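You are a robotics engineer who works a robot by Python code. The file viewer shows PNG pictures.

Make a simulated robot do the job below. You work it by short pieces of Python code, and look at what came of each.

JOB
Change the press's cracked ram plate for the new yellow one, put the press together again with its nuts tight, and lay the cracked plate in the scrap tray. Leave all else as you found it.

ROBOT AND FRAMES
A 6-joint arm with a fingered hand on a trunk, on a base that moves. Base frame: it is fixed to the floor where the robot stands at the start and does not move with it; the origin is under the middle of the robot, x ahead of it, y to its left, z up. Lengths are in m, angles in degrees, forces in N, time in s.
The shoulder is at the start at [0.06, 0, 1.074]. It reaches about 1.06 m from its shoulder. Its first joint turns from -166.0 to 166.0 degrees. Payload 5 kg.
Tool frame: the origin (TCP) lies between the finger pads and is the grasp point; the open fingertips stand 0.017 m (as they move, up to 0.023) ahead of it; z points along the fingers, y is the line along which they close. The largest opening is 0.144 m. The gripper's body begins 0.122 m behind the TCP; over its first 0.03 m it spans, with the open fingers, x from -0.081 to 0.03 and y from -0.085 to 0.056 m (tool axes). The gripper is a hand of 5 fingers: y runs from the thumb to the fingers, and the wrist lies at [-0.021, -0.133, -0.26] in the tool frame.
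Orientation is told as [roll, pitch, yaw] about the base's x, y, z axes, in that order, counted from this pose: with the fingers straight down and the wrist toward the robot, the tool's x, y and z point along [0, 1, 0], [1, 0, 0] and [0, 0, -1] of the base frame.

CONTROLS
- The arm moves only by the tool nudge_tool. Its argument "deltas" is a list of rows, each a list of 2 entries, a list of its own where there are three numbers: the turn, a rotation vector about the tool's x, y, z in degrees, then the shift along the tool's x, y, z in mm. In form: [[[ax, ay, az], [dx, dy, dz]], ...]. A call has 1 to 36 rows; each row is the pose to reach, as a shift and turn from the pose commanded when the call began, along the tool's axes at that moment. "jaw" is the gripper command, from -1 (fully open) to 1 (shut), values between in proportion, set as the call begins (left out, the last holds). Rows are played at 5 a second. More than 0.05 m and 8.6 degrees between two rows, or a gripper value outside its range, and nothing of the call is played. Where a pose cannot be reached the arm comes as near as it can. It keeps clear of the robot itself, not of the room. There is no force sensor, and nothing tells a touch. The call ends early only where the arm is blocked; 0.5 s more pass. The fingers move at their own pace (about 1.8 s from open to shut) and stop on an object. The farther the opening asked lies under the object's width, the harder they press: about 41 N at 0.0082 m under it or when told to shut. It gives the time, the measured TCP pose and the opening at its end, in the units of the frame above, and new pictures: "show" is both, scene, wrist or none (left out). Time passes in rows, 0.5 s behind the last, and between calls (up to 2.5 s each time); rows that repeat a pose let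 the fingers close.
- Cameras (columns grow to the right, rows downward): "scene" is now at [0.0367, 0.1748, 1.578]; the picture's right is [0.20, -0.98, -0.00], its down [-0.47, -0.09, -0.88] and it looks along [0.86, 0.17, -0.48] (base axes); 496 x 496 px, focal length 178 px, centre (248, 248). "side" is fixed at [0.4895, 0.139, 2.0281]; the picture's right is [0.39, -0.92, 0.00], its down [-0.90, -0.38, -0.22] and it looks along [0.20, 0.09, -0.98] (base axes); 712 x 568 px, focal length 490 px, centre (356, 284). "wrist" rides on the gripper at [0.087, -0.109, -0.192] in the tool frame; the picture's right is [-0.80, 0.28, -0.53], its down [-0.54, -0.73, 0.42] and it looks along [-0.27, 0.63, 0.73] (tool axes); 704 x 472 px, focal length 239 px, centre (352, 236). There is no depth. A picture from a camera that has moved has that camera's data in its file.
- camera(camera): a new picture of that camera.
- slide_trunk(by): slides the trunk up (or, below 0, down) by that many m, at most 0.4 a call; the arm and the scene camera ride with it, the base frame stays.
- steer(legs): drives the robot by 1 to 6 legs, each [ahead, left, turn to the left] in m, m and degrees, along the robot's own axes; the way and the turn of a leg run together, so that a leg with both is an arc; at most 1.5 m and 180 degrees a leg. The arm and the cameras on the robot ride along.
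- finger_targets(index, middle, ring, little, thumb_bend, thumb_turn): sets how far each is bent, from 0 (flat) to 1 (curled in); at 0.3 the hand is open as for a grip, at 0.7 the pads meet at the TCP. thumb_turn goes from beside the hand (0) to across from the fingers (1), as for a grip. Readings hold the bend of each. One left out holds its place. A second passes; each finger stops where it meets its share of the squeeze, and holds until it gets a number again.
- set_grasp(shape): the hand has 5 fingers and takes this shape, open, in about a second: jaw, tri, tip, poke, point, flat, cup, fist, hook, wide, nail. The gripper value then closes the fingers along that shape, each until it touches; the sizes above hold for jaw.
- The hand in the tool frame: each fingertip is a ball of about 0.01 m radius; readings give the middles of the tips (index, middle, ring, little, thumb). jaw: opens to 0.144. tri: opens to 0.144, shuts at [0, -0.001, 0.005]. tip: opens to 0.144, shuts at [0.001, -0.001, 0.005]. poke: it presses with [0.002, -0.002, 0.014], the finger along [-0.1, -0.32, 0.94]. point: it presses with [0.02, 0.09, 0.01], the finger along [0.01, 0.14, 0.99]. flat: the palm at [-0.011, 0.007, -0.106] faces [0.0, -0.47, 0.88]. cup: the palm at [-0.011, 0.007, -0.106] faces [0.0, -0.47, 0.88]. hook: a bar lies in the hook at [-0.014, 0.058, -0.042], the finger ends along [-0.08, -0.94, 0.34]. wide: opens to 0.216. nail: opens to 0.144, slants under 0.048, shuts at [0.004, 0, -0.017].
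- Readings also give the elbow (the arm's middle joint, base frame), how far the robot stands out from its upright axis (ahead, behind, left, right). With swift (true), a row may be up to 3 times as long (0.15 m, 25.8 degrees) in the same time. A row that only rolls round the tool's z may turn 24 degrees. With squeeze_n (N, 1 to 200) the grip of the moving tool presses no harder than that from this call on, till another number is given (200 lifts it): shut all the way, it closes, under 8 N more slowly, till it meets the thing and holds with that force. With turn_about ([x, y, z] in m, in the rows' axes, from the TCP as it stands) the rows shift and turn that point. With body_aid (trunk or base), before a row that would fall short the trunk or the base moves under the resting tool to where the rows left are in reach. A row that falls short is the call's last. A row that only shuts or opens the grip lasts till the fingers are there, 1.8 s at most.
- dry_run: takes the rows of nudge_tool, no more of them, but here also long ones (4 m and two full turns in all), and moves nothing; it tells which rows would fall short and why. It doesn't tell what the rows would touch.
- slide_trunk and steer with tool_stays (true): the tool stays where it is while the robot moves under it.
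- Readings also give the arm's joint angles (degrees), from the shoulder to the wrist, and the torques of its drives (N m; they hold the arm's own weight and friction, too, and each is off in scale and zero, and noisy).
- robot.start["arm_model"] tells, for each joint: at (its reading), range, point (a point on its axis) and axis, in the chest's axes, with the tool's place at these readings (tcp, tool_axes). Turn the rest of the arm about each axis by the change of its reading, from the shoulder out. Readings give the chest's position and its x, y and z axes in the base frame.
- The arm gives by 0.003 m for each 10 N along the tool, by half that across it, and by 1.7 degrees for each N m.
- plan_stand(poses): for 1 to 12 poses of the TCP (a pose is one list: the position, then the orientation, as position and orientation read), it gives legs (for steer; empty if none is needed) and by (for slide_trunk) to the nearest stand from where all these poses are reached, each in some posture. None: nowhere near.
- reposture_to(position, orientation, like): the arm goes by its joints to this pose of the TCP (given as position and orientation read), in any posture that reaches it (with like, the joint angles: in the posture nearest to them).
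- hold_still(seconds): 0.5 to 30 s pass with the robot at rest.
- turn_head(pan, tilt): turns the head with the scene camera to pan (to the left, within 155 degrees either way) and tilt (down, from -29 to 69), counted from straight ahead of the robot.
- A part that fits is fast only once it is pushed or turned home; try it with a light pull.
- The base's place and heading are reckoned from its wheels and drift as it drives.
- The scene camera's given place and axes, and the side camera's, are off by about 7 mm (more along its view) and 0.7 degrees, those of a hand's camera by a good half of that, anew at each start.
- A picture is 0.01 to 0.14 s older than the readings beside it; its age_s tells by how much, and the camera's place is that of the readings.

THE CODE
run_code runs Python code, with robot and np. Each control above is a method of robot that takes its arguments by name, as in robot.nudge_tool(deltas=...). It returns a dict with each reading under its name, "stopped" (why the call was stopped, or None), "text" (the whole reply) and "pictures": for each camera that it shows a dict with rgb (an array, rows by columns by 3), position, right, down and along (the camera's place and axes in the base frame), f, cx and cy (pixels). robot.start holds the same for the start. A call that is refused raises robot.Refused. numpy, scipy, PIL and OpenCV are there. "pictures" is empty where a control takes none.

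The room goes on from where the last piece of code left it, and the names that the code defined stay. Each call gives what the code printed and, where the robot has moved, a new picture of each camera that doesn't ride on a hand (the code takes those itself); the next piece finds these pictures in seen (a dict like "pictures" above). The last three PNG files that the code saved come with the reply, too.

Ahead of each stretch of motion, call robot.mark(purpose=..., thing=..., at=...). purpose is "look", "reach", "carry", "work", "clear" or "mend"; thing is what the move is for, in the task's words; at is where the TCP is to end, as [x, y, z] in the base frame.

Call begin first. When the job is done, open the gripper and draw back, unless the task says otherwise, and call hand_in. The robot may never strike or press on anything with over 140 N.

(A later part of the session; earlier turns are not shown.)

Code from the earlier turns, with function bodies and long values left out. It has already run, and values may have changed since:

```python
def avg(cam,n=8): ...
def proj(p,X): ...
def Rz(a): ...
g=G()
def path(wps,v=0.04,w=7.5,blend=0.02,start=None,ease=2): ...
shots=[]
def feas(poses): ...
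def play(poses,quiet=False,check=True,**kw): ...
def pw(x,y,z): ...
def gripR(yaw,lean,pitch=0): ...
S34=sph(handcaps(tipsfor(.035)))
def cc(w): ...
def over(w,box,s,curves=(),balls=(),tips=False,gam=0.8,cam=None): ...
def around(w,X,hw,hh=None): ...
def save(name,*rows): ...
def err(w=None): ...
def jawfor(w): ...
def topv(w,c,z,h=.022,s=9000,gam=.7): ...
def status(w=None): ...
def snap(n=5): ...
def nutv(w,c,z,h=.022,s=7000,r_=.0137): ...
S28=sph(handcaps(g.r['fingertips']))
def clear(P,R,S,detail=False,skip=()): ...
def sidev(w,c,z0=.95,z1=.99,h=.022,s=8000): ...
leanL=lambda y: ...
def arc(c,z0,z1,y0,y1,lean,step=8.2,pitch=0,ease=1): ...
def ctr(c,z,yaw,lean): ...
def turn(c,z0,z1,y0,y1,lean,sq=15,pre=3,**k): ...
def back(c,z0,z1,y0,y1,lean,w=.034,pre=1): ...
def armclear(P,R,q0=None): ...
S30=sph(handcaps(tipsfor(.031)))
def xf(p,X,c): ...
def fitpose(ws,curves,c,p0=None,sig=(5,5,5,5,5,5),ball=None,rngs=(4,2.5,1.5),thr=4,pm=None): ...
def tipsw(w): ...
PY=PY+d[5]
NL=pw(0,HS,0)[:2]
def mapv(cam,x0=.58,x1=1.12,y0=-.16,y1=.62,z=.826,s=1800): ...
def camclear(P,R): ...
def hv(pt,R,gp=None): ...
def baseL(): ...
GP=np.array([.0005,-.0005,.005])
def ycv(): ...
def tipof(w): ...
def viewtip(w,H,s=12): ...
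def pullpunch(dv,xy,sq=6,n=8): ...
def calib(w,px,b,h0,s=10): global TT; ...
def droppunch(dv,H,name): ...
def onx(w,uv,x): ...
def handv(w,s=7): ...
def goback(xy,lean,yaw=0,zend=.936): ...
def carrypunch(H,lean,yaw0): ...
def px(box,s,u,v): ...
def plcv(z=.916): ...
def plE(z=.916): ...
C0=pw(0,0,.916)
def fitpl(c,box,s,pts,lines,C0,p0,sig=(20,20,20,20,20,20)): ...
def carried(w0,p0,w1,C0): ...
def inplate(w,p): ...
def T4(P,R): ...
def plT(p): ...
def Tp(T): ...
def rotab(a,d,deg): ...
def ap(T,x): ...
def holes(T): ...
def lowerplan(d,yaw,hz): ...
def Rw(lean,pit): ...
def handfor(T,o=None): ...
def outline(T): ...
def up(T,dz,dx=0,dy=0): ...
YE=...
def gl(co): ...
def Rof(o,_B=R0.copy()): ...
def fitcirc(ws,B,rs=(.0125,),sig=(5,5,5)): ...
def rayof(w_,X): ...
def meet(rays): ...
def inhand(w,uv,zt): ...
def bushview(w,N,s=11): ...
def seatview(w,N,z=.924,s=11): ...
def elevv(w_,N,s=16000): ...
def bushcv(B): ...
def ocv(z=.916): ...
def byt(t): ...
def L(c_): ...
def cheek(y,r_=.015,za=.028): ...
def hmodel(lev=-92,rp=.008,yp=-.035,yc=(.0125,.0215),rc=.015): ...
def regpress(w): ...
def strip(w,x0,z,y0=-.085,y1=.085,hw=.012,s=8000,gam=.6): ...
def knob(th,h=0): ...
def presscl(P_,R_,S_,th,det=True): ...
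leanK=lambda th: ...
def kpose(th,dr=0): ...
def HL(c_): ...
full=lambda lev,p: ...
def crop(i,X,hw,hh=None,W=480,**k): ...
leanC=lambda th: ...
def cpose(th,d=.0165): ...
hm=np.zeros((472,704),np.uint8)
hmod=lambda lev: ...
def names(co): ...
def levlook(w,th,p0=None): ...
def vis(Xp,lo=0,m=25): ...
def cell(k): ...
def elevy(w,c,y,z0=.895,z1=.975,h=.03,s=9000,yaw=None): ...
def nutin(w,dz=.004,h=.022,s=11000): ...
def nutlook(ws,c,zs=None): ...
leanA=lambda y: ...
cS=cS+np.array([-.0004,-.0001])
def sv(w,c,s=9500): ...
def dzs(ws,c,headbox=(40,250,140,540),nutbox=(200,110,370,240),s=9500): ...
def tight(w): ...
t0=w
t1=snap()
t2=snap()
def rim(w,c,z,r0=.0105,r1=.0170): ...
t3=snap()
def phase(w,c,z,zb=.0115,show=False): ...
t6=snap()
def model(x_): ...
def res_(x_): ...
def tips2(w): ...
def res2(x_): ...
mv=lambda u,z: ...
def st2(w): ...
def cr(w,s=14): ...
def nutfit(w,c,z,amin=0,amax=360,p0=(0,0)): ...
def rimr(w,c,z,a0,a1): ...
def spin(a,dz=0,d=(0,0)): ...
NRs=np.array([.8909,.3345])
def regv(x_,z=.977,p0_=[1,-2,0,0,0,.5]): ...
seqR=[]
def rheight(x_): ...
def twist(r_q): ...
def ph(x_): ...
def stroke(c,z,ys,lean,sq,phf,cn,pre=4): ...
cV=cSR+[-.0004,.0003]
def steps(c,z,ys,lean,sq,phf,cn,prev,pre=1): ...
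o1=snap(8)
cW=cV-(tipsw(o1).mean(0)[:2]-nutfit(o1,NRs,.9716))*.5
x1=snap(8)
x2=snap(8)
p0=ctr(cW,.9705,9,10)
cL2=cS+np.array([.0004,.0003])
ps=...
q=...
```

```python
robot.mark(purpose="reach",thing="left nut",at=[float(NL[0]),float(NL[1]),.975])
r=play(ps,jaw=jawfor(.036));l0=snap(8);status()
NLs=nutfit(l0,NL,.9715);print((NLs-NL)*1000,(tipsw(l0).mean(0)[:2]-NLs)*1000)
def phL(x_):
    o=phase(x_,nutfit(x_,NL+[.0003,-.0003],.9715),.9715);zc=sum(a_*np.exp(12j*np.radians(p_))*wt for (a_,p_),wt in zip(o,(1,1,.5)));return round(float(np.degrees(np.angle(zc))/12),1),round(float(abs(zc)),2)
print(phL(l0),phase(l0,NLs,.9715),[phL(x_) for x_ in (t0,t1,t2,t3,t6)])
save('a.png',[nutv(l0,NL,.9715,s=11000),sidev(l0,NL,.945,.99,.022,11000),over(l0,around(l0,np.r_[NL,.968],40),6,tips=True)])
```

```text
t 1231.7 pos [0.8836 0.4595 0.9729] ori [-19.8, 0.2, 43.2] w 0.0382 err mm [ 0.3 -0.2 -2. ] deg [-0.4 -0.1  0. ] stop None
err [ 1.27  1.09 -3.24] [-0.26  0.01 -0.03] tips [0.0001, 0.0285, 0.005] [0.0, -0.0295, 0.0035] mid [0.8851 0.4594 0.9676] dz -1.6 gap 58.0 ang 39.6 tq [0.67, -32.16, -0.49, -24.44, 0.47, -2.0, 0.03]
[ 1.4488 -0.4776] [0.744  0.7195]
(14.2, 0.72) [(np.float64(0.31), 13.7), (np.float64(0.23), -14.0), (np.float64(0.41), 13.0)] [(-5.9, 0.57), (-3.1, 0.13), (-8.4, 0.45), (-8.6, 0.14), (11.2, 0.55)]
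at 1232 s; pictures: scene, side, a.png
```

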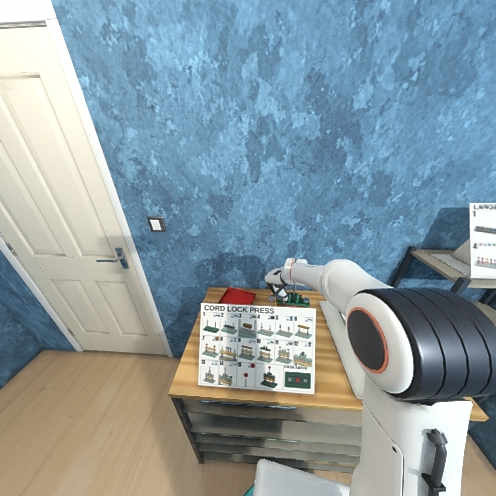

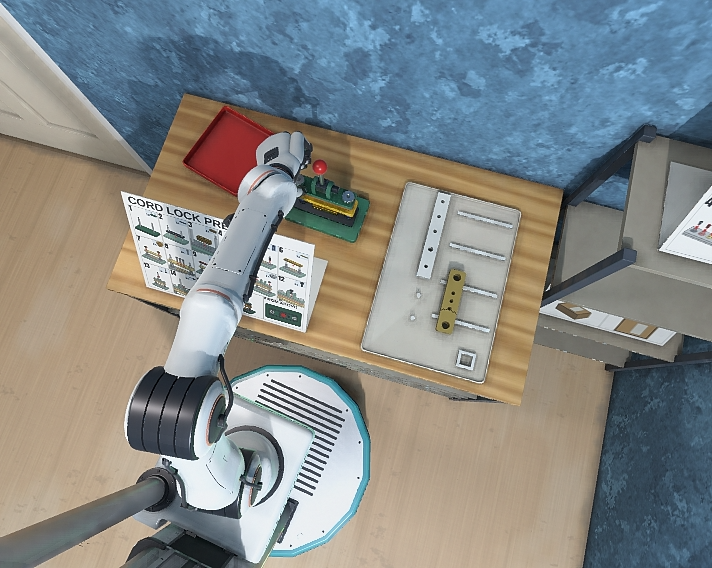

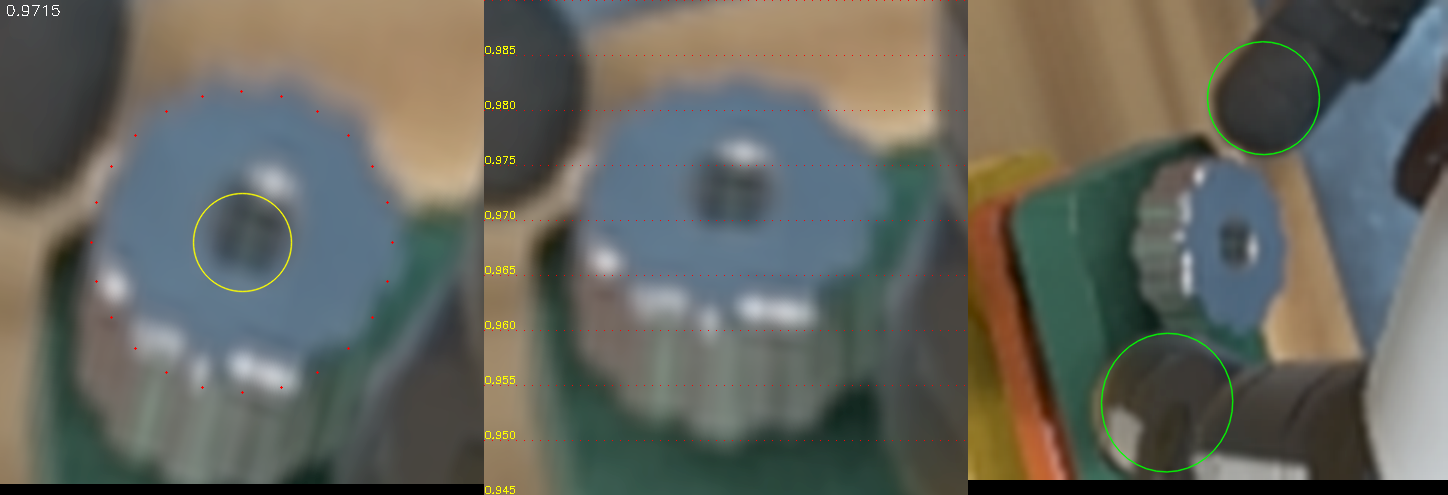

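```python
cX=cL2+np.array([-.0010,-.0005])
robot.mark(purpose="work",thing="left nut",at=[float(NL[0]),float(NL[1]),.974])
ls=steps(cX,.9700,[40,27,14,1,-12],leanL,20,phL,NL,l0,pre=4)
```

```text
27 twist -2.0 gap 32.2 [-1.37  6.05 -2.09] [0.25 0.14 0.29] (-2.9, 0.34) moved 17 [9.97, -29.19, 0.13, -23.24, -2.04, -1.27, -0.54]
at 1234 s; pictures: scene, side, a.png
```

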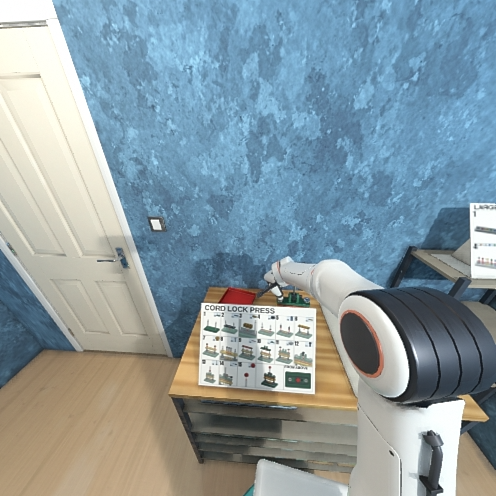

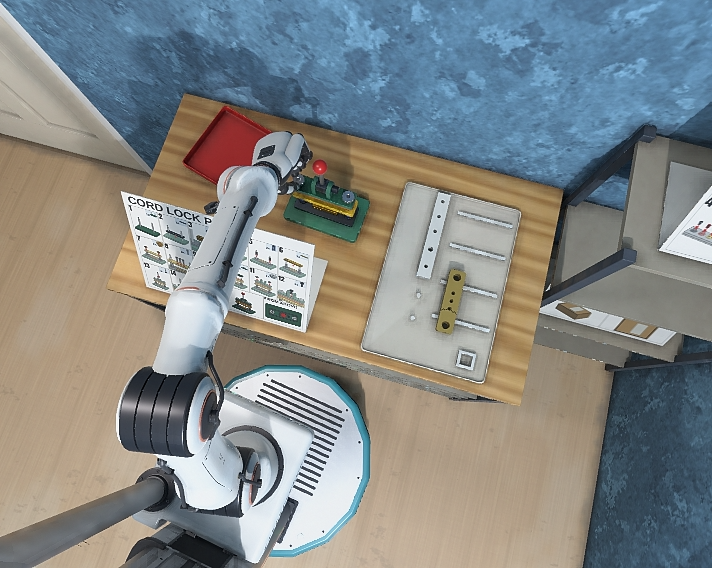

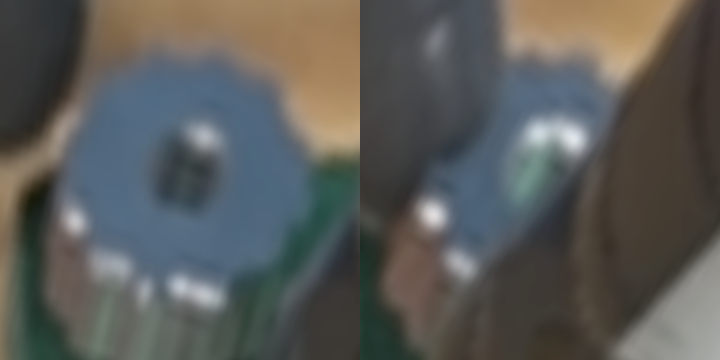

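```python
robot.mark(purpose="mend",thing="left nut",at=[float(NL[0]),float(NL[1]),.974])
back(cX,.9702,.9702,27,40,leanL,w=.036,pre=3);l1=snap(8);status()
NLs=nutfit(l1,NL,.9725);print((NLs-NL)*1000,(tipsw(l1).mean(0)[:2]-NLs)*1000,phL(l1),phase(l1,nutfit(l1,NL,.9715),.9715))
save('a.png',[nutv(x_,NL,.9725,s=10000) for x_ in (l0,l1)]+[sidev(x_,NL,.945,.99,.022,10000) for x_ in (l0,l1)],[over(x_,around(x_,pw(0,.04,.92),95,85),4.6,hmod(0)[:1]+baseL()) for x_ in (l0,l1)])
```

```text
err [-0.11  1.43 -1.71] [-0.11  0.23 -0.22] tips [-0.0001, 0.0275, 0.0059] [0.0001, -0.0293, 0.004] mid [0.8826 0.4588 0.9687] dz -2.0 gap 56.8 ang 39.0 tq [1.36, -31.46, -0.9, -24.92, 0.56, -2.01, 0.04]
[0.361  0.1944] [-0.6785 -0.5784] (13.4, 0.56) [(np.float64(0.33), 10.8), (np.float64(0.22), -14.3), (np.float64(0.21), -13.4)]
at 1237 s; pictures: scene, side, a.png
```

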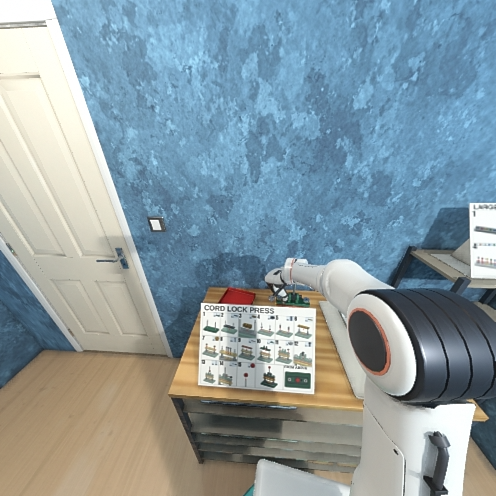

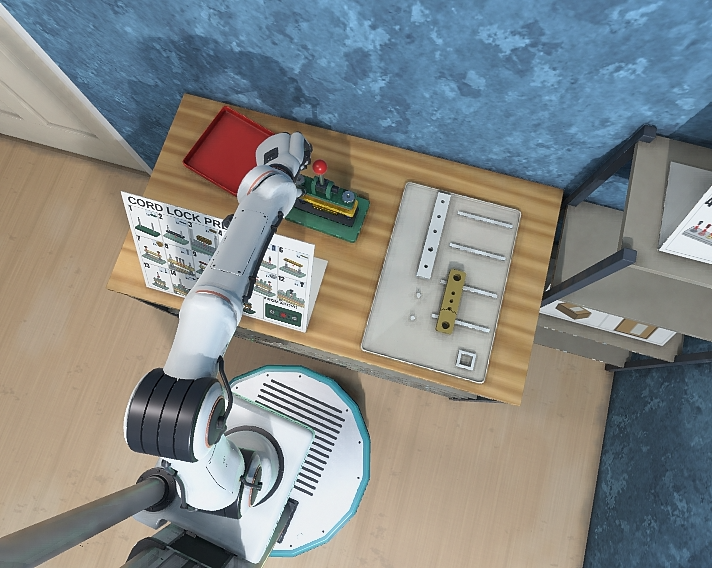

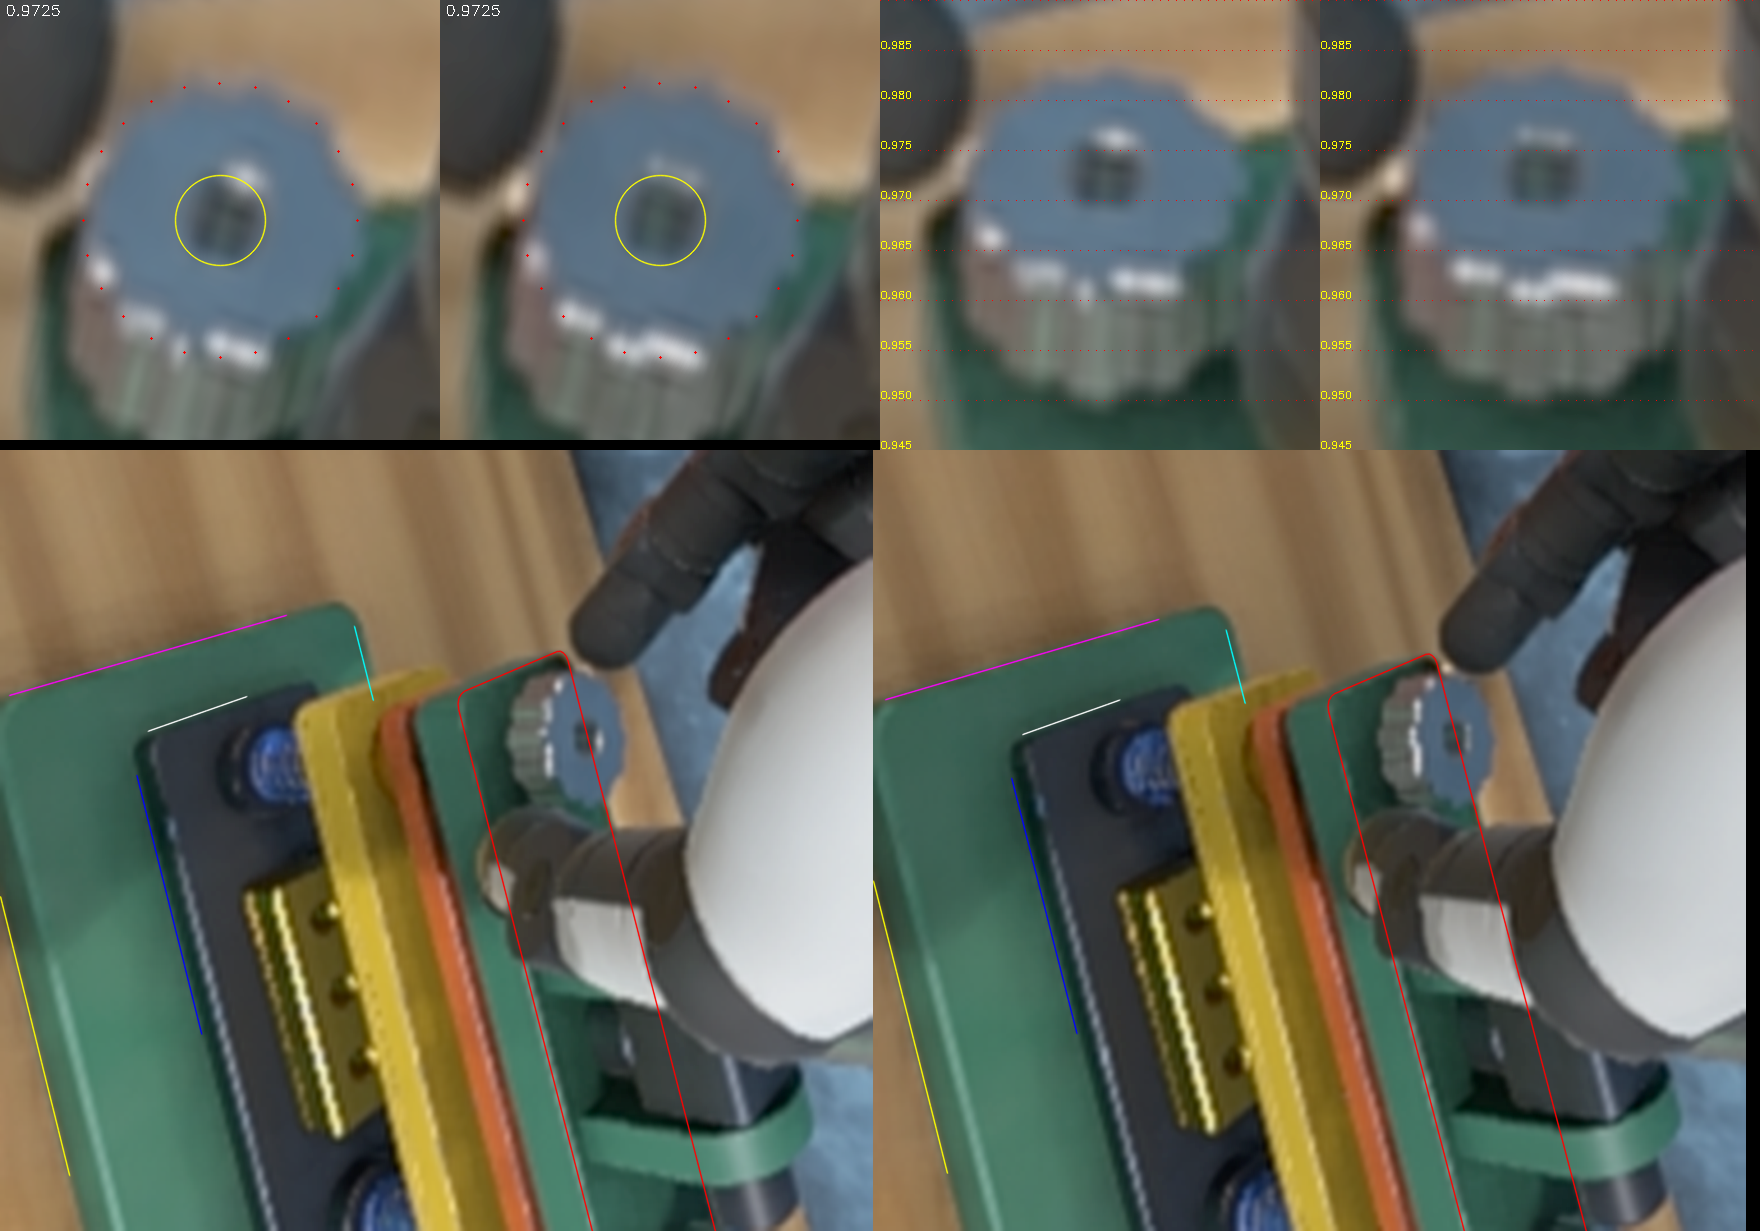

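```python
robot.mark(purpose="work",thing="left nut",at=[float(NL[0]),float(NL[1]),.974])
cX=cX+np.array([.0004,-.0002])
play([ctr(cX,.9698,40,leanL)]*4,jaw=1,squeeze_n=15,quiet=True,check=False);l2=snap(8);print('twist %.1f gap %.1f'%twist(g.r),err(l2)[0],phL(l2),g.r['joint torques'])
if abs(err(l2)[0][1]-1)<2 and twist(g.r)[1]>34:
    ls=steps(cX,.9698,[40,27,14,1,-12],leanL,18,phL,NL,l2,pre=0)
```

```text
twist 1.8 gap 39.5 [ 0.5   1.61 -0.95] (11.7, 0.35) [1.56, -29.57, 0.21, -22.54, 0.24, -1.49, -0.02]
27 twist -0.2 gap 35.9 [ 0.92  0.4  -1.41] [0.07 0.2  0.22] (13.5, 0.25) moved -2 [0.45, -28.54, -0.08, -20.33, -0.01, -0.92, -0.01]
14 twist 3.4 gap 34.7 [ 0.44  1.21 -1.22] [0.19 0.3  0.02] (7.6, 0.1) moved 6 [1.84, -28.5, -0.32, -19.76, -0.49, -0.54, -0.04]
1 twist 5.2 gap 34.9 [ 1.15 -0.83 -0.81] [-0.04 -0.11 -0.  ] (-14.7, 0.23) moved -8 [-1.2, -31.73, -0.18, -19.69, -0.25, -0.47, 0.34]
-12 twist 9.0 gap 28.3 [ 2.12 -1.06  1.28] [ 0.16 -0.12  0.11] (12.4, 0.15) moved 3 [-2.55, -31.97, -0.39, -16.32, 0.33, 0.48, 0.27]
at 1243 s; pictures: scene, side, a.png
```

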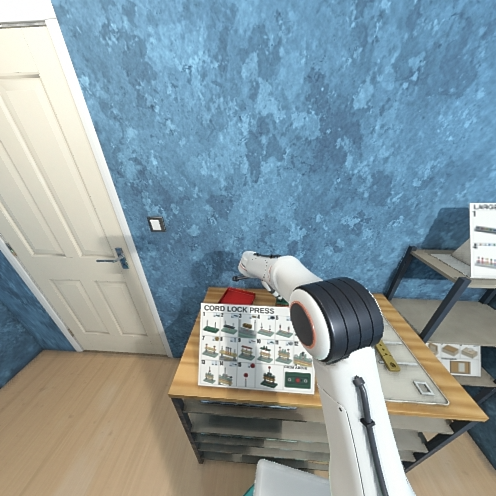

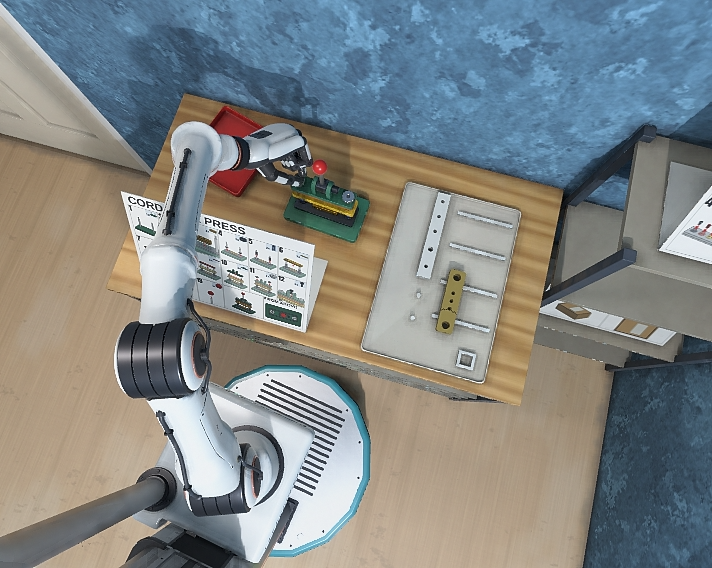

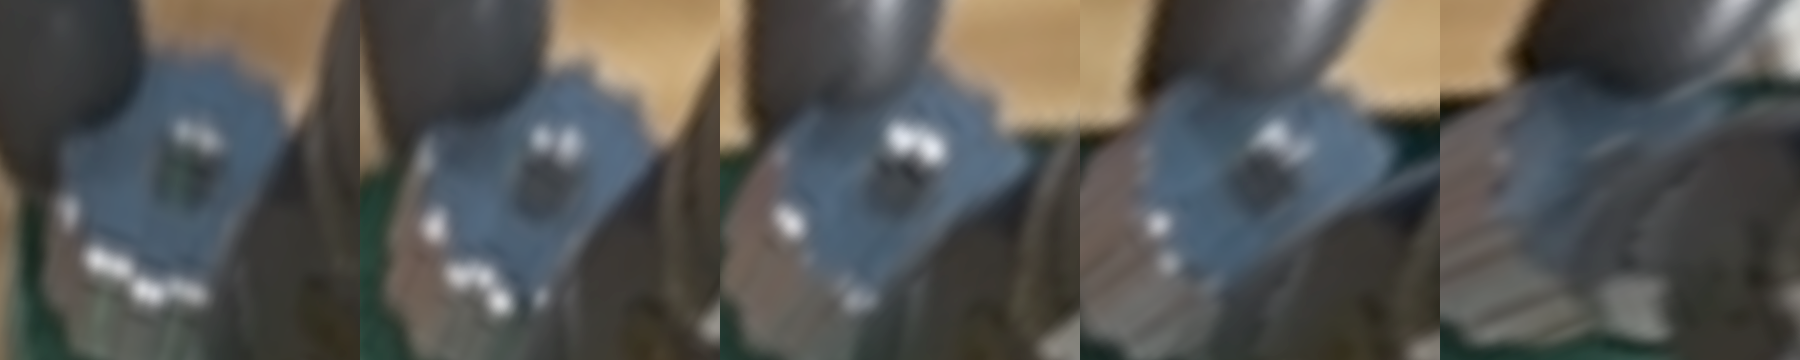

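```python
Xt=np.array([.94,.70,.83])
cand=[]
for i,s_ in enumerate(shots):
    if 'pose' not in s_: continue
    c=cc(s_);ok=0
    for X_ in ([1.06,.77,.85],[1.02,.60,.85],[.83,.62,.85],[.86,.80,.85]):
        d=np.array(X_)-c['position'];u,v=proj(c,np.array(X_))
        ok+=bool(d@c['along']>0 and 5<u<699 and 5<v<467 and hm[int(v),int(u)]==0)
    if ok>=4: cand.append((i,np.round(c['position'],2).tolist()))
print(cand[:60])
```

```text
[(1, [0.58, 0.42, 1.3]), (6, [0.77, 0.32, 1.18]), (11, [0.78, 0.3, 1.18]), (13, [0.78, 0.3, 1.18]), (15, [0.78, 0.3, 1.18]), (17, [0.78, 0.3, 1.18]), (18, [0.78, 0.3, 1.18]), (19, [0.78, 0.3, 1.18]), (20, [0.78, 0.3, 1.18]), (21, [0.78, 0.3, 1.18]), (22, [0.78, 0.3, 1.18]), (23, [0.78, 0.3, 1.18]), (24, [0.78, 0.3, 1.18]), (25, [0.78, 0.3, 1.18]), (30, [0.77, 0.32, 1.18]), (35, [0.78, 0.3, 1.19]), (36, [0.78, 0.3, 1.18]), (37, [0.78, 0.3, 1.19]), (38, [0.78, 0.3, 1.19]), (39, [0.78, 0.3, 1.22]), (48, [0.7, 0.49, 1.12]), (50, [0.7, 0.49, 1.12]), (59, [0.7, 0.5, 1.13]), (60, [0.7, 0.49, 1.13]), (62, [0.7, 0.5, 1.13]), (71, [0.79, 0.3, 1.24]), (72, [0.79, 0.34, 1.19]), (73, [0.79, 0.34, 1.2]), (74, [0.78, 0.34, 1.2]), (75, [0.78, 0.34, 1.21]), (76, [0.79, 0.05, 1.13]), (77, [0.79, 0.04, 1.11]), (78, [0.79, 0.04, 1.1]), (79, [0.79, 0.04, 1.1]), (80, [0.79, -0.01, 1.15]), (118, [0.72, 0.23, 1.08]), (119, [0.77, 0.52, 1.12]), (121, [0.77, 0.52, 1.15]), (126, [0.77, 0.53, 1.11]), (127, [0.77, 0.53, 1.11]), (128, [0.77, 0.53, 1.15]), (145, [0.77, 0.52, 1.14]), (146, [0.77, 0.52, 1.19]), (164, [0.75, 0.43, 1.11]), (165, [0.74, 0.43, 1.1]), (166, [0.74, 0.43, 1.1]), (167, [0.74, 0.43, 1.1]), (168, [0.74, 0.43, 1.11]), (169, [0.74, 0.43, 1.15]), (173, [0.74, 0.36, 1.11]), (174, [0.74, 0.36, 1.1]), (175, [0.75, 0.36, 1.15]), (210, [0.76, 0.52, 1.19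]), (211, [0.76, 0.52, 1.16]), (212, [0.76, 0.52, 1.15]), (213, [0.76, 0.52, 1.15]), (248, [0.7, 0.5, 1.14]), (249, [0.7, 0.5, 1.13]), (250, [0.7, 0.5, 1.13]), (253, [0.7, 0.49, 1.13])]
at 1243 s; pictures: none, as the robot has not moved
```

```python
sd=avg('side',8)
ims=[mapv(c_,.80,1.10,.56,.86,.848,2100) for c_ in (sd,cc(shots[210]),cc(shots[71]))]
ims2=[mapv(c_,.80,1.10,.56,.86,.826,2100) for c_ in (sd,cc(shots[210]),cc(l1))]
save('a.png',ims,ims2)
```

```text
at 1243 s; pictures: a.png
```

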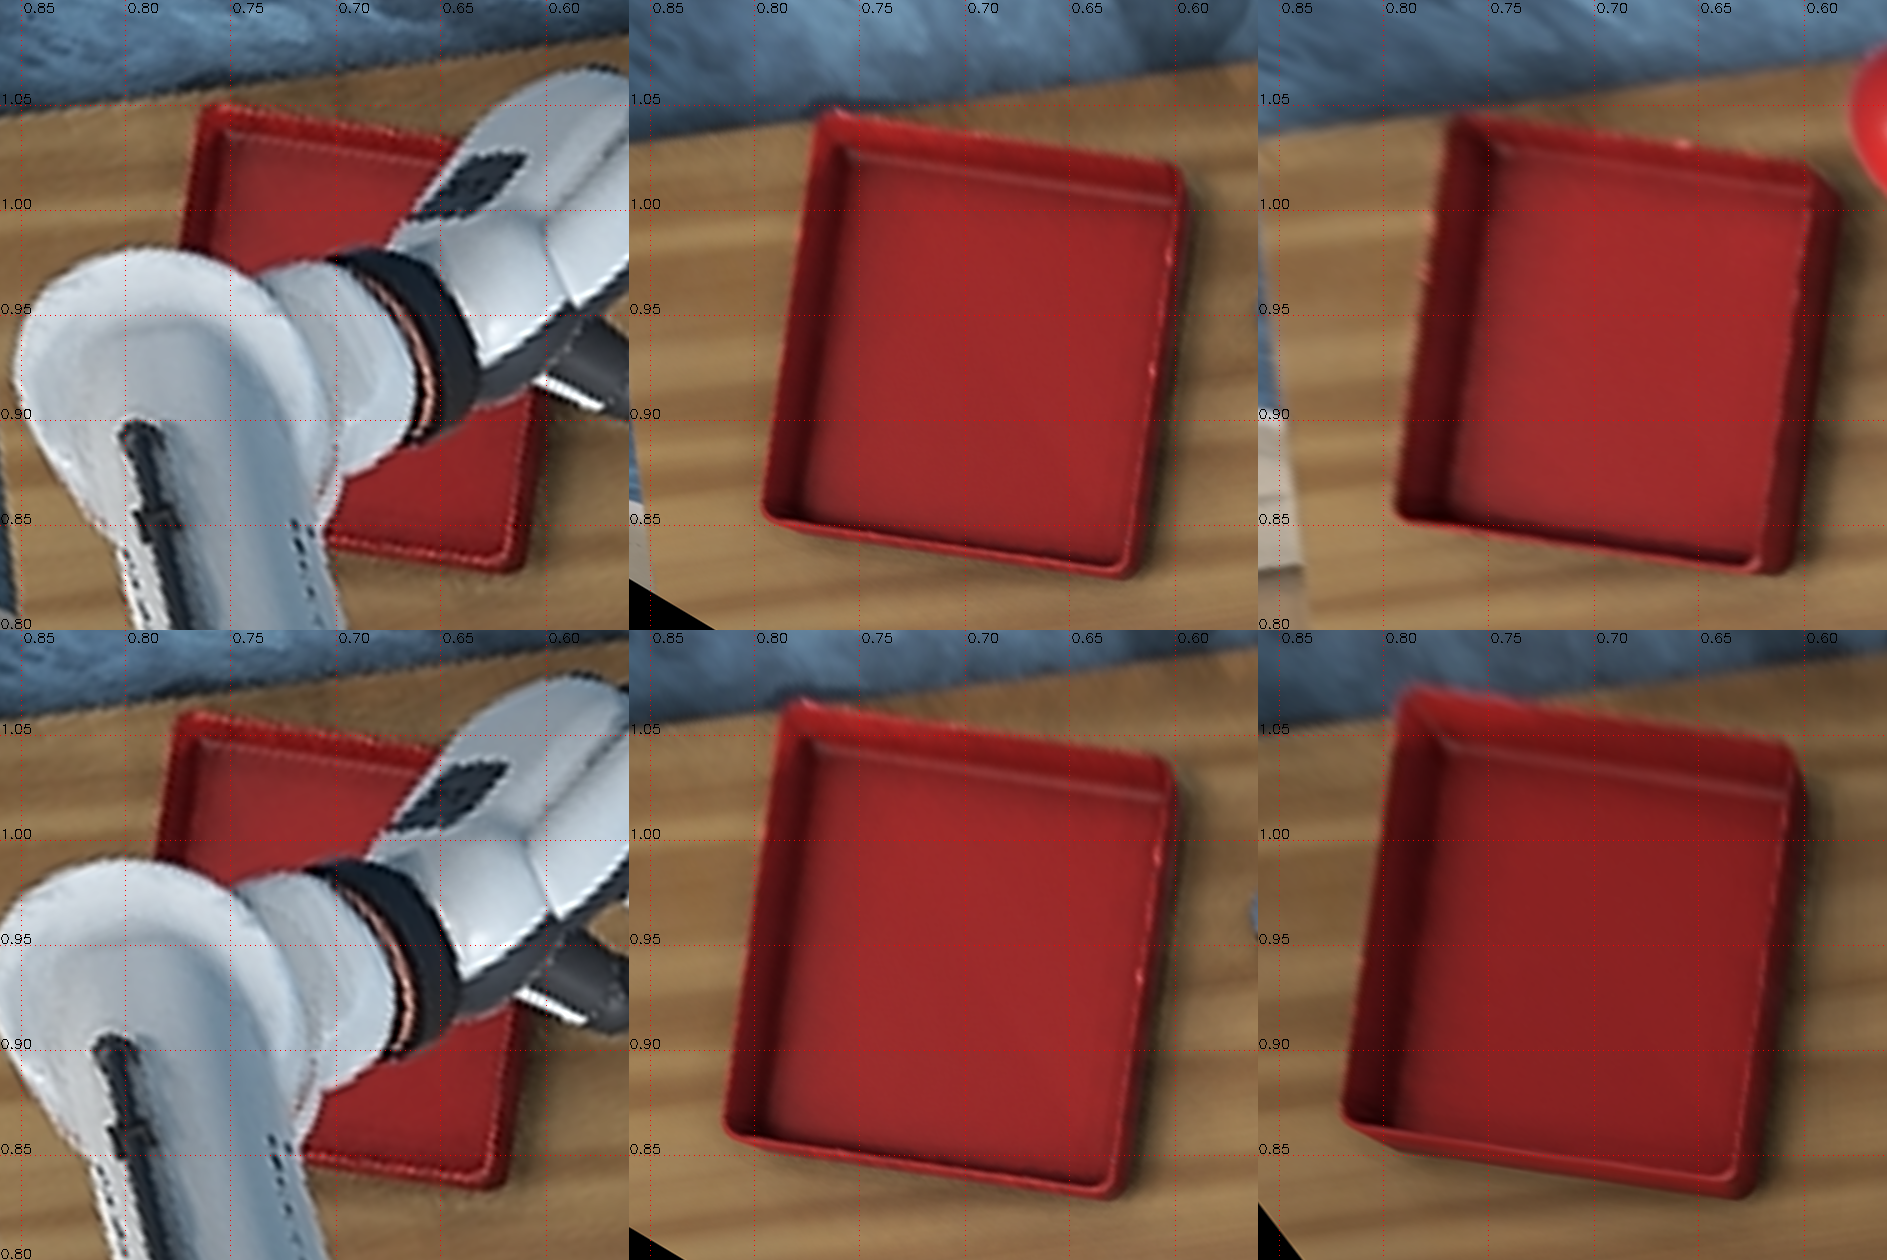

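```python
TC=np.array([.938,.696]);TAZ=-8.3
Ry=gripR(7.65-90-PY,-7.5,-1.5);Pk=np.array([.7865,.0165])
p0=(g.P+[0,0,.002],g.R)
psA=[p0]*3+path([ctr(NL+[0,.006],1.0,-12,-27),ctr(NL+[0,.028],1.10,-14,-22),(np.array([.884,.42,1.155]),gripR(-22,-14))],start=p0,v=.042,blend=.02)
psB=path([(np.array([.865,.26,1.13]),gripR(-42,-10)),hv([*(Pk+[.006,.02]),.96],gripR(-80,-7.5,-1.5),GP),hv([*Pk,.872],Ry,GP)],start=psA[-1],v=.045,blend=.035)
q=g.r['joint angles']
for P_,R_ in (psA[2:]+psB):
    a=armclear(P_,R_,q);q=a[1];print(np.round(P_,3),clear(P_,R_,S30,True,('table',))[:2],a[0],camclear(P_,R_),np.round(q))
print(feas(psA+psB)[0])
for az in (TAZ,20,30,40):
    for ln in (-7.5,0):
        R_=gripR(az-90-PY,ln,-1.5);P_,_=hv([*TC,.838],R_,GP);a=armclear(P_,R_,[-30,50,0,60,-75,90,40]);print(az,ln,a[0],np.round(a[1]),a[2],camclear(P_,R_),clear(P_,R_,S34,True,('table',))[:2])
```

```text
[0.884 0.459 0.976] (0.0149, 'ball') 0.096 0.117 [-28.  28.   0.  89. -70.  66.  37.]
[0.884 0.463 0.988] (0.0116, 'ball') 0.106 0.12 [-29.  28.   0.  88. -69.  67.  36.]
[0.884 0.468 1.012] (0.0152, 'ball') 0.128 0.13 [-29.  27.   0.  86. -68.  70.  33.]
[0.884 0.476 1.047] (0.0369, 'ball') 0.163 0.153 [-29.  25.   0.  82. -67.  73.  28.]
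[0.884 0.484 1.082] (0.059, 'ball') 0.199 0.183 [-29.  24.   0.  78. -65.  77.  25.]
[0.884 0.477 1.112] (0.0574, 'ball') 0.229 0.213 [-28.  23.   0.  76. -63.  79.  22.]
[0.884 0.449 1.134] (0.0457, 'ball') 0.252 0.24 [-25.  20.   0.  76. -61.  79.  22.]
[0.884 0.43  1.148] (0.0474, 'ball') 0.267 0.258 [-23.  19.   0.  76. -59.  79.  21.]
[0.884 0.42  1.155] (0.0512, 'ball') 0.274 0.267 [-21.  18.   0.  76. -58.  79.  21.]
[0.882 0.405 1.153] (0.0473, 'ball') 0.273 0.266 [-20.  17.   0.  77. -58.  79.  22.]
[0.879 0.376 1.148] (0.0496, 'ball') 0.269 0.264 [-18.  16.   0.  80. -58.  78.  25.]
[0.874 0.332 1.141] (0.0611, 'ball') 0.263 0.262 [-14.  14.   0.  82. -58.  77.  28.]
[0.868 0.288 1.134] (0.0878, 'ball') 0.257 0.26 [ -9.  13.   0.  85. -57.  76.  30.]
[0.86  0.247 1.119] (0.1127, 'card') 0.242 0.25 [ -6.  13.   0.  87. -57.  75.  34.]
[0.849 0.212 1.095] (0.1145, 'card') 0.217 0.231 [ -3.  12.   0.  91. -59.  73.  40.]
[0.838 0.176 1.069] (0.1186, 'card') 0.193 0.211 [  0.  13.   0.  94. -60.  71.  46.]
[0.827 0.141 1.044] (0.1343, 'card') 0.174 0.2 [  3.  14.   0.  96. -61.  70.  52.]
[0.816 0.106 1.018] (0.1459, 'ball') 0.162 0.198 [  7.  16.   0.  98. -62.  69.  57.]
[0.804 0.071 0.993] (0.1497, 'card') 0.157 0.209 [ 10.  18.   0.  99. -63.  68.  62.]
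[0.795 0.041 0.963] (0.152, 'card') 0.155 0.225 [ 13.  21.   0.  99. -64.  66.  68.]
[0.79  0.026 0.923] (0.1414, 'card') 0.143 0.235 [ 14.  25.   0. 100. -65.  64.  74.]
[0.788 0.02  0.894] (0.1359, 'card') 0.134 0.244 [ 15.  28.   0. 100. -66.  63.  78.]
[0.787 0.016 0.88 ] (0.135, 'card') 0.131 0.25 [ 15.  29.   0. 100. -67.  62.  80.]
True
-8.3 -7.5 -0.018 [-37.  81.   0.  12. -75. 135.  77.] 93.1 0.403 (-0.0122, 'wall')
-8.3 0 -0.022 [-39.  81.   0.  12. -76. 132.  84.] 74.5 0.377 (0.0127, 'wall')
20 -7.5 -0.024 [-40.  81.   0.  12. -77. 122.  62.] 52.1 0.352 (0.0446, 'wall')
20 0 -0.027 [-40.  82.   0.  12. -76. 118.  69.] 28.3 0.326 (0.07, 'wall')
30 -7.5 -0.026 [-40.  81.   0.  12. -76. 116.  57.] 35.4 0.33 (0.0707, 'wall')
30 0 -0.028 [-40.  82.   0.  12. -75. 113.  63.] 10.8 0.304 (0.0949, 'wall')
40 -7.5 -0.027 [-40.  82.   0.  12. -75. 111.  52.] 18.1 0.306 (0.0979, 'wall')
40 0 -0.0 [-40.  72.   0.  30. -69.  97.  68.] 0.0 0.28 (0.1061, 'wall')
at 1243 s; pictures: scene, side
```

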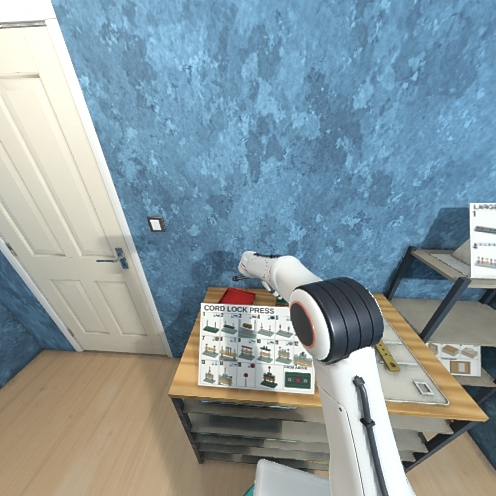

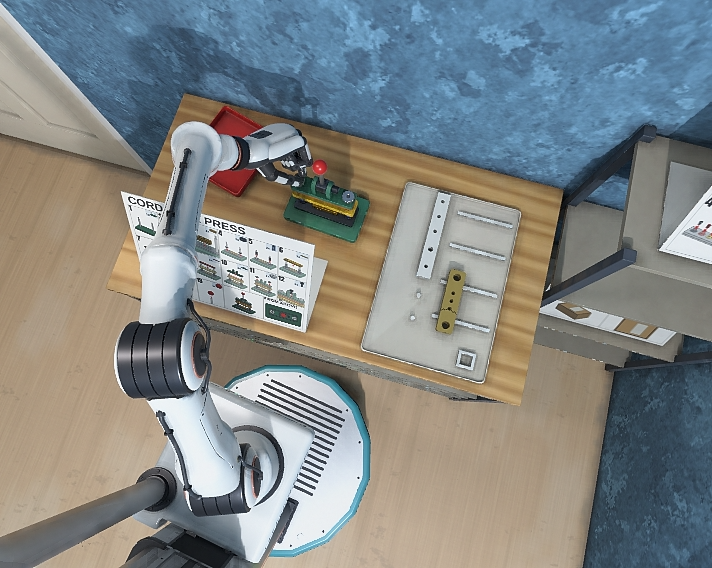

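```python
def margins(az):
    a=np.radians(az-TAZ);ex=.160*abs(np.cos(a))+.04*abs(np.sin(a));ey=.160*abs(np.sin(a))+.04*abs(np.cos(a));return round((.190-ex)/2,4),round((.168-ey)/2,4)
for az in (50,60,105,115,122,128,134,140,150,172):
    for ln in (-7.5,0,6):
        R_=gripR(az-90-PY,ln,-1.5);P_,_=hv([*TC,.838],R_,GP);a=armclear(P_,R_,[-25,45,0,70,-20,40,0]);print(az,ln,margins(az),a[0],np.round(a[1]),a[2],camclear(P_,R_),clear(P_,R_,S34,True,('table',))[:2])
```

```text
50 -7.5 (np.float64(0.0359), np.float64(0.0054)) -0.027 [-40.  82.   0.  12. -72. 105.  47.] 0.6 0.28 (0.0929, 'wall')
50 0 (np.float64(0.0359), np.float64(0.0054)) 0.015 [-40.  63.   0.  46. -64.  81.  71.] 0.0 0.256 (0.0913, 'card')
50 6 (np.float64(0.0359), np.float64(0.0054)) 0.016 [-39.  57.   0.  58. -63.  70.  83.] 0.0 0.237 (0.0709, 'card')
60 -7.5 (np.float64(0.0468), np.float64(0.0023)) 0.011 [-40.  66.   0.  40. -65.  84.  56.] 0.0 0.254 (0.0886, 'wall')
60 0 (np.float64(0.0468), np.float64(0.0023)) 0.02 [-39.  58.   0.  56. -62.  69.  70.] 0.0 0.232 (0.0779, 'card')
60 6 (np.float64(0.0468), np.float64(0.0023)) 0.017 [-38.  53.   0.  65. -61.  58.  81.] 0.0 0.215 (0.061, 'card')
105 -7.5 (np.float64(0.045), np.float64(0.0026)) 0.024 [-34.  48.   0.  73. -47.  34.  37.] 0.0 0.146 (0.0623, 'card')
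105 0 (np.float64(0.045), np.float64(0.0026)) 0.028 [-31.  47.   0.  76. -33.  26.  31.] 0.0 0.144 (0.067, 'card')
105 6 (np.float64(0.045), np.float64(0.0026)) 0.028 [-29.  46.   0.  78. -18.  21.  21.] 0.0 0.144 (0.0705, 'card')
115 -7.5 (np.float64(0.0344), np.float64(0.0062)) 0.027 [-32.  47.   0.  75. -34.  26.  20.] 0.0 0.133 (0.0655, 'card')
115 0 (np.float64(0.0344), np.float64(0.0062)) 0.033 [-29.  47.   0.  76. -13.  22.   4.] 0.0 0.134 (0.0761, 'card')
115 6 (np.float64(0.0344), np.float64(0.0062)) 0.035 [-27.  47.   0.  76.   7.  22. -12.] 0.0 0.137 (0.0843, 'card')
122 -7.5 (np.float64(0.028), np.float64(0.0101)) 0.03 [-31.  47.   0.  76. -21.  23.   3.] 0.0 0.127 (0.0702, 'card')
122 0 (np.float64(0.028), np.float64(0.0101)) 0.036 [-28.  47.   0.  75.   3.  23. -17.] 0.0 0.13 (0.0847, 'card')
122 6 (np.float64(0.028), np.float64(0.0101)) 0.039 [-25.  48.   0.  74.  19.  25. -32.] 0.0 0.135 (0.0835, 'wall')
128 -7.5 (np.float64(0.0233), np.float64(0.0143)) 0.033 [-29.  47.   0.  76.  -7.  21. -16.] 0.0 0.123 (0.0757, 'card')
128 0 (np.float64(0.0233), np.float64(0.0143)) 0.04 [-26.  48.   0.  74.  14.  25. -35.] 0.0 0.128 (0.0841, 'wall')
128 6 (np.float64(0.0233), np.float64(0.0143)) 0.042 [-24.  49.   0.  72.  25.  30. -45.] 0.0 0.134 (0.0776, 'wall')
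134 -7.5 (np.float64(0.0195), np.float64(0.0193)) 0.036 [-28.  47.   0.  75.   7.  22. -35.] 0.0 0.12 (0.0825, 'card')
134 0 (np.float64(0.0195), np.float64(0.0193)) 0.043 [-25.  49.   0.  72.  21.  29. -49.] 0.0 0.127 (0.0798, 'wall')
134 6 (np.float64(0.0195), np.float64(0.0193)) 0.046 [-23.  51.   0.  69.  28.  35. -56.] 0.0 0.135 (0.0724, 'wall')
140 -7.5 (np.float64(0.0164), np.float64(0.0249)) 0.039 [-27.  48.   0.  74.  18.  25. -52.] 0.0 0.119 (0.0811, 'card')
140 0 (np.float64(0.0164), np.float64(0.0249)) 0.046 [-24.  50.   0.  70.  26.  34. -60.] 0.0 0.127 (0.0762, 'wall')
140 6 (np.float64(0.0164), np.float64(0.0249)) 0.048 [-22.  53.   0.  66.  29.  41. -64.] 0.0 0.138 (0.0678, 'wall')
150 -7.5 (np.float64(0.0133), np.float64(0.0358)) 0.044 [-25.  49.   0.  71.  27.  33. -73.] 0.0 0.12 (0.0823, 'card')
150 0 (np.float64(0.0133), np.float64(0.0358)) 0.05 [-23.  53.   0.  64.  28.  43. -75.] 0.0 0.132 (0.0716, 'wall')
150 6 (np.float64(0.0133), np.float64(0.0358)) 0.048 [-21.  57.   0.  58.  28.  52. -76.] 0.0 0.144 (0.0617, 'wall')
172 -7.5 (np.float64(0.0149), np.float64(0.0636)) 0.05 [ -22.   56.    0.   59.   28.   54. -102.] 0.0 0.138 (0.084, 'wall')
172 0 (np.float64(0.0149), np.float64(0.0636)) 0.041 [-20.  63.   0.  46.  22.  68. -99.] 0.0 0.154 (0.0683, 'wall')
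172 6 (np.float64(0.0149), np.float64(0.0636)) 0.013 [-19.  72.   0.  29.  16.  81. -96.] 0.0 0.171 (0.0564, 'wall')
at 1243 s; pictures: none, as the robot has not moved
```

```python
Ry=gripR(7.65-90-PY,0,-1.5)
psB=path([(np.array([.865,.26,1.13]),gripR(-42,-8)),hv([*(Pk+[.006,.02]),.96],gripR(-80,-1,-1.5),GP),hv([*Pk,.874],Ry,GP)],start=psA[-1],v=.045,blend=.035)
assert feas(psA+psB)[0]
robot.mark(purpose="clear",thing="left nut",at=[float(v) for v in psA[-1][0]])
play(psA[:6],jaw=jawfor(.036),quiet=True);l5=snap(6);print('left teeth',phL(l5))
play(psA[6:],quiet=True)
robot.mark(purpose="reach",thing="cracked ram plate",at=[.7865,.0165,.846])
g.r=robot.set_grasp(shape='tri')
r=play(psB,jaw=jawfor(.054),squeeze_n=28);w=snap(5);status()
pC0=Tp(T4([.7865,.0165,.8478],Rz(7.65-90)))
pC=fitpose([w],YE,C0,p0=pC0,sig=(3,3,1,1,1,2),rngs=(4,2,1.))[0];print((pC-pC0).round(2));print(plT(pC).round(4));print(inplate(w,pC))
save('a.png',[over(w,around(w,[.7865,.0165,.848],110,80),5.5,[xf(pC,c_,C0) for c_ in plcv()],tips=True),over(l5,around(l5,pw(0,.03,.96),70,80),5.5)])
```

```text
left teeth (10.9, 0.51)
t 1251.1 pos [0.7865 0.0147 0.8815] ori [0.0, -1.7, -82.5] w 0.0535 err mm [-0.1 -1.6 -0. ] deg [-0.2 -0.  -0.1] stop None
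err [ 0.03 -1.42 -1.12] [-0.05  0.02 -0.04] tips [0.0113, 0.037, 0.0056] [0.0007, -0.0382, 0.004] mid [0.7867 0.0156 0.8757] dz 0.6 gap 74.7 ang -86.3 tq [0.59, -33.6, -0.02, -20.12, -1.39, -0.1, 0.01]
[-0.87 -0.51 -0.36 -0.07 -0.3   0.11]
[[ 0.1351  0.9908 -0.0028  0.7856]
 [-0.9908  0.1351  0.0041  0.016 ]
 [ 0.0045  0.0022  1.      0.8474]
 [ 0.      0.      0.      1.    ]]
[[ 38.6  12.   28.1]
 [ 37.4 -11.   28.6]
 [-10.7 -34.  111.5]
 [-13.  -48.9 119.1]
 [-36.7   1.7  28.1]]
at 1251 s; pictures: scene, side, a.png
```

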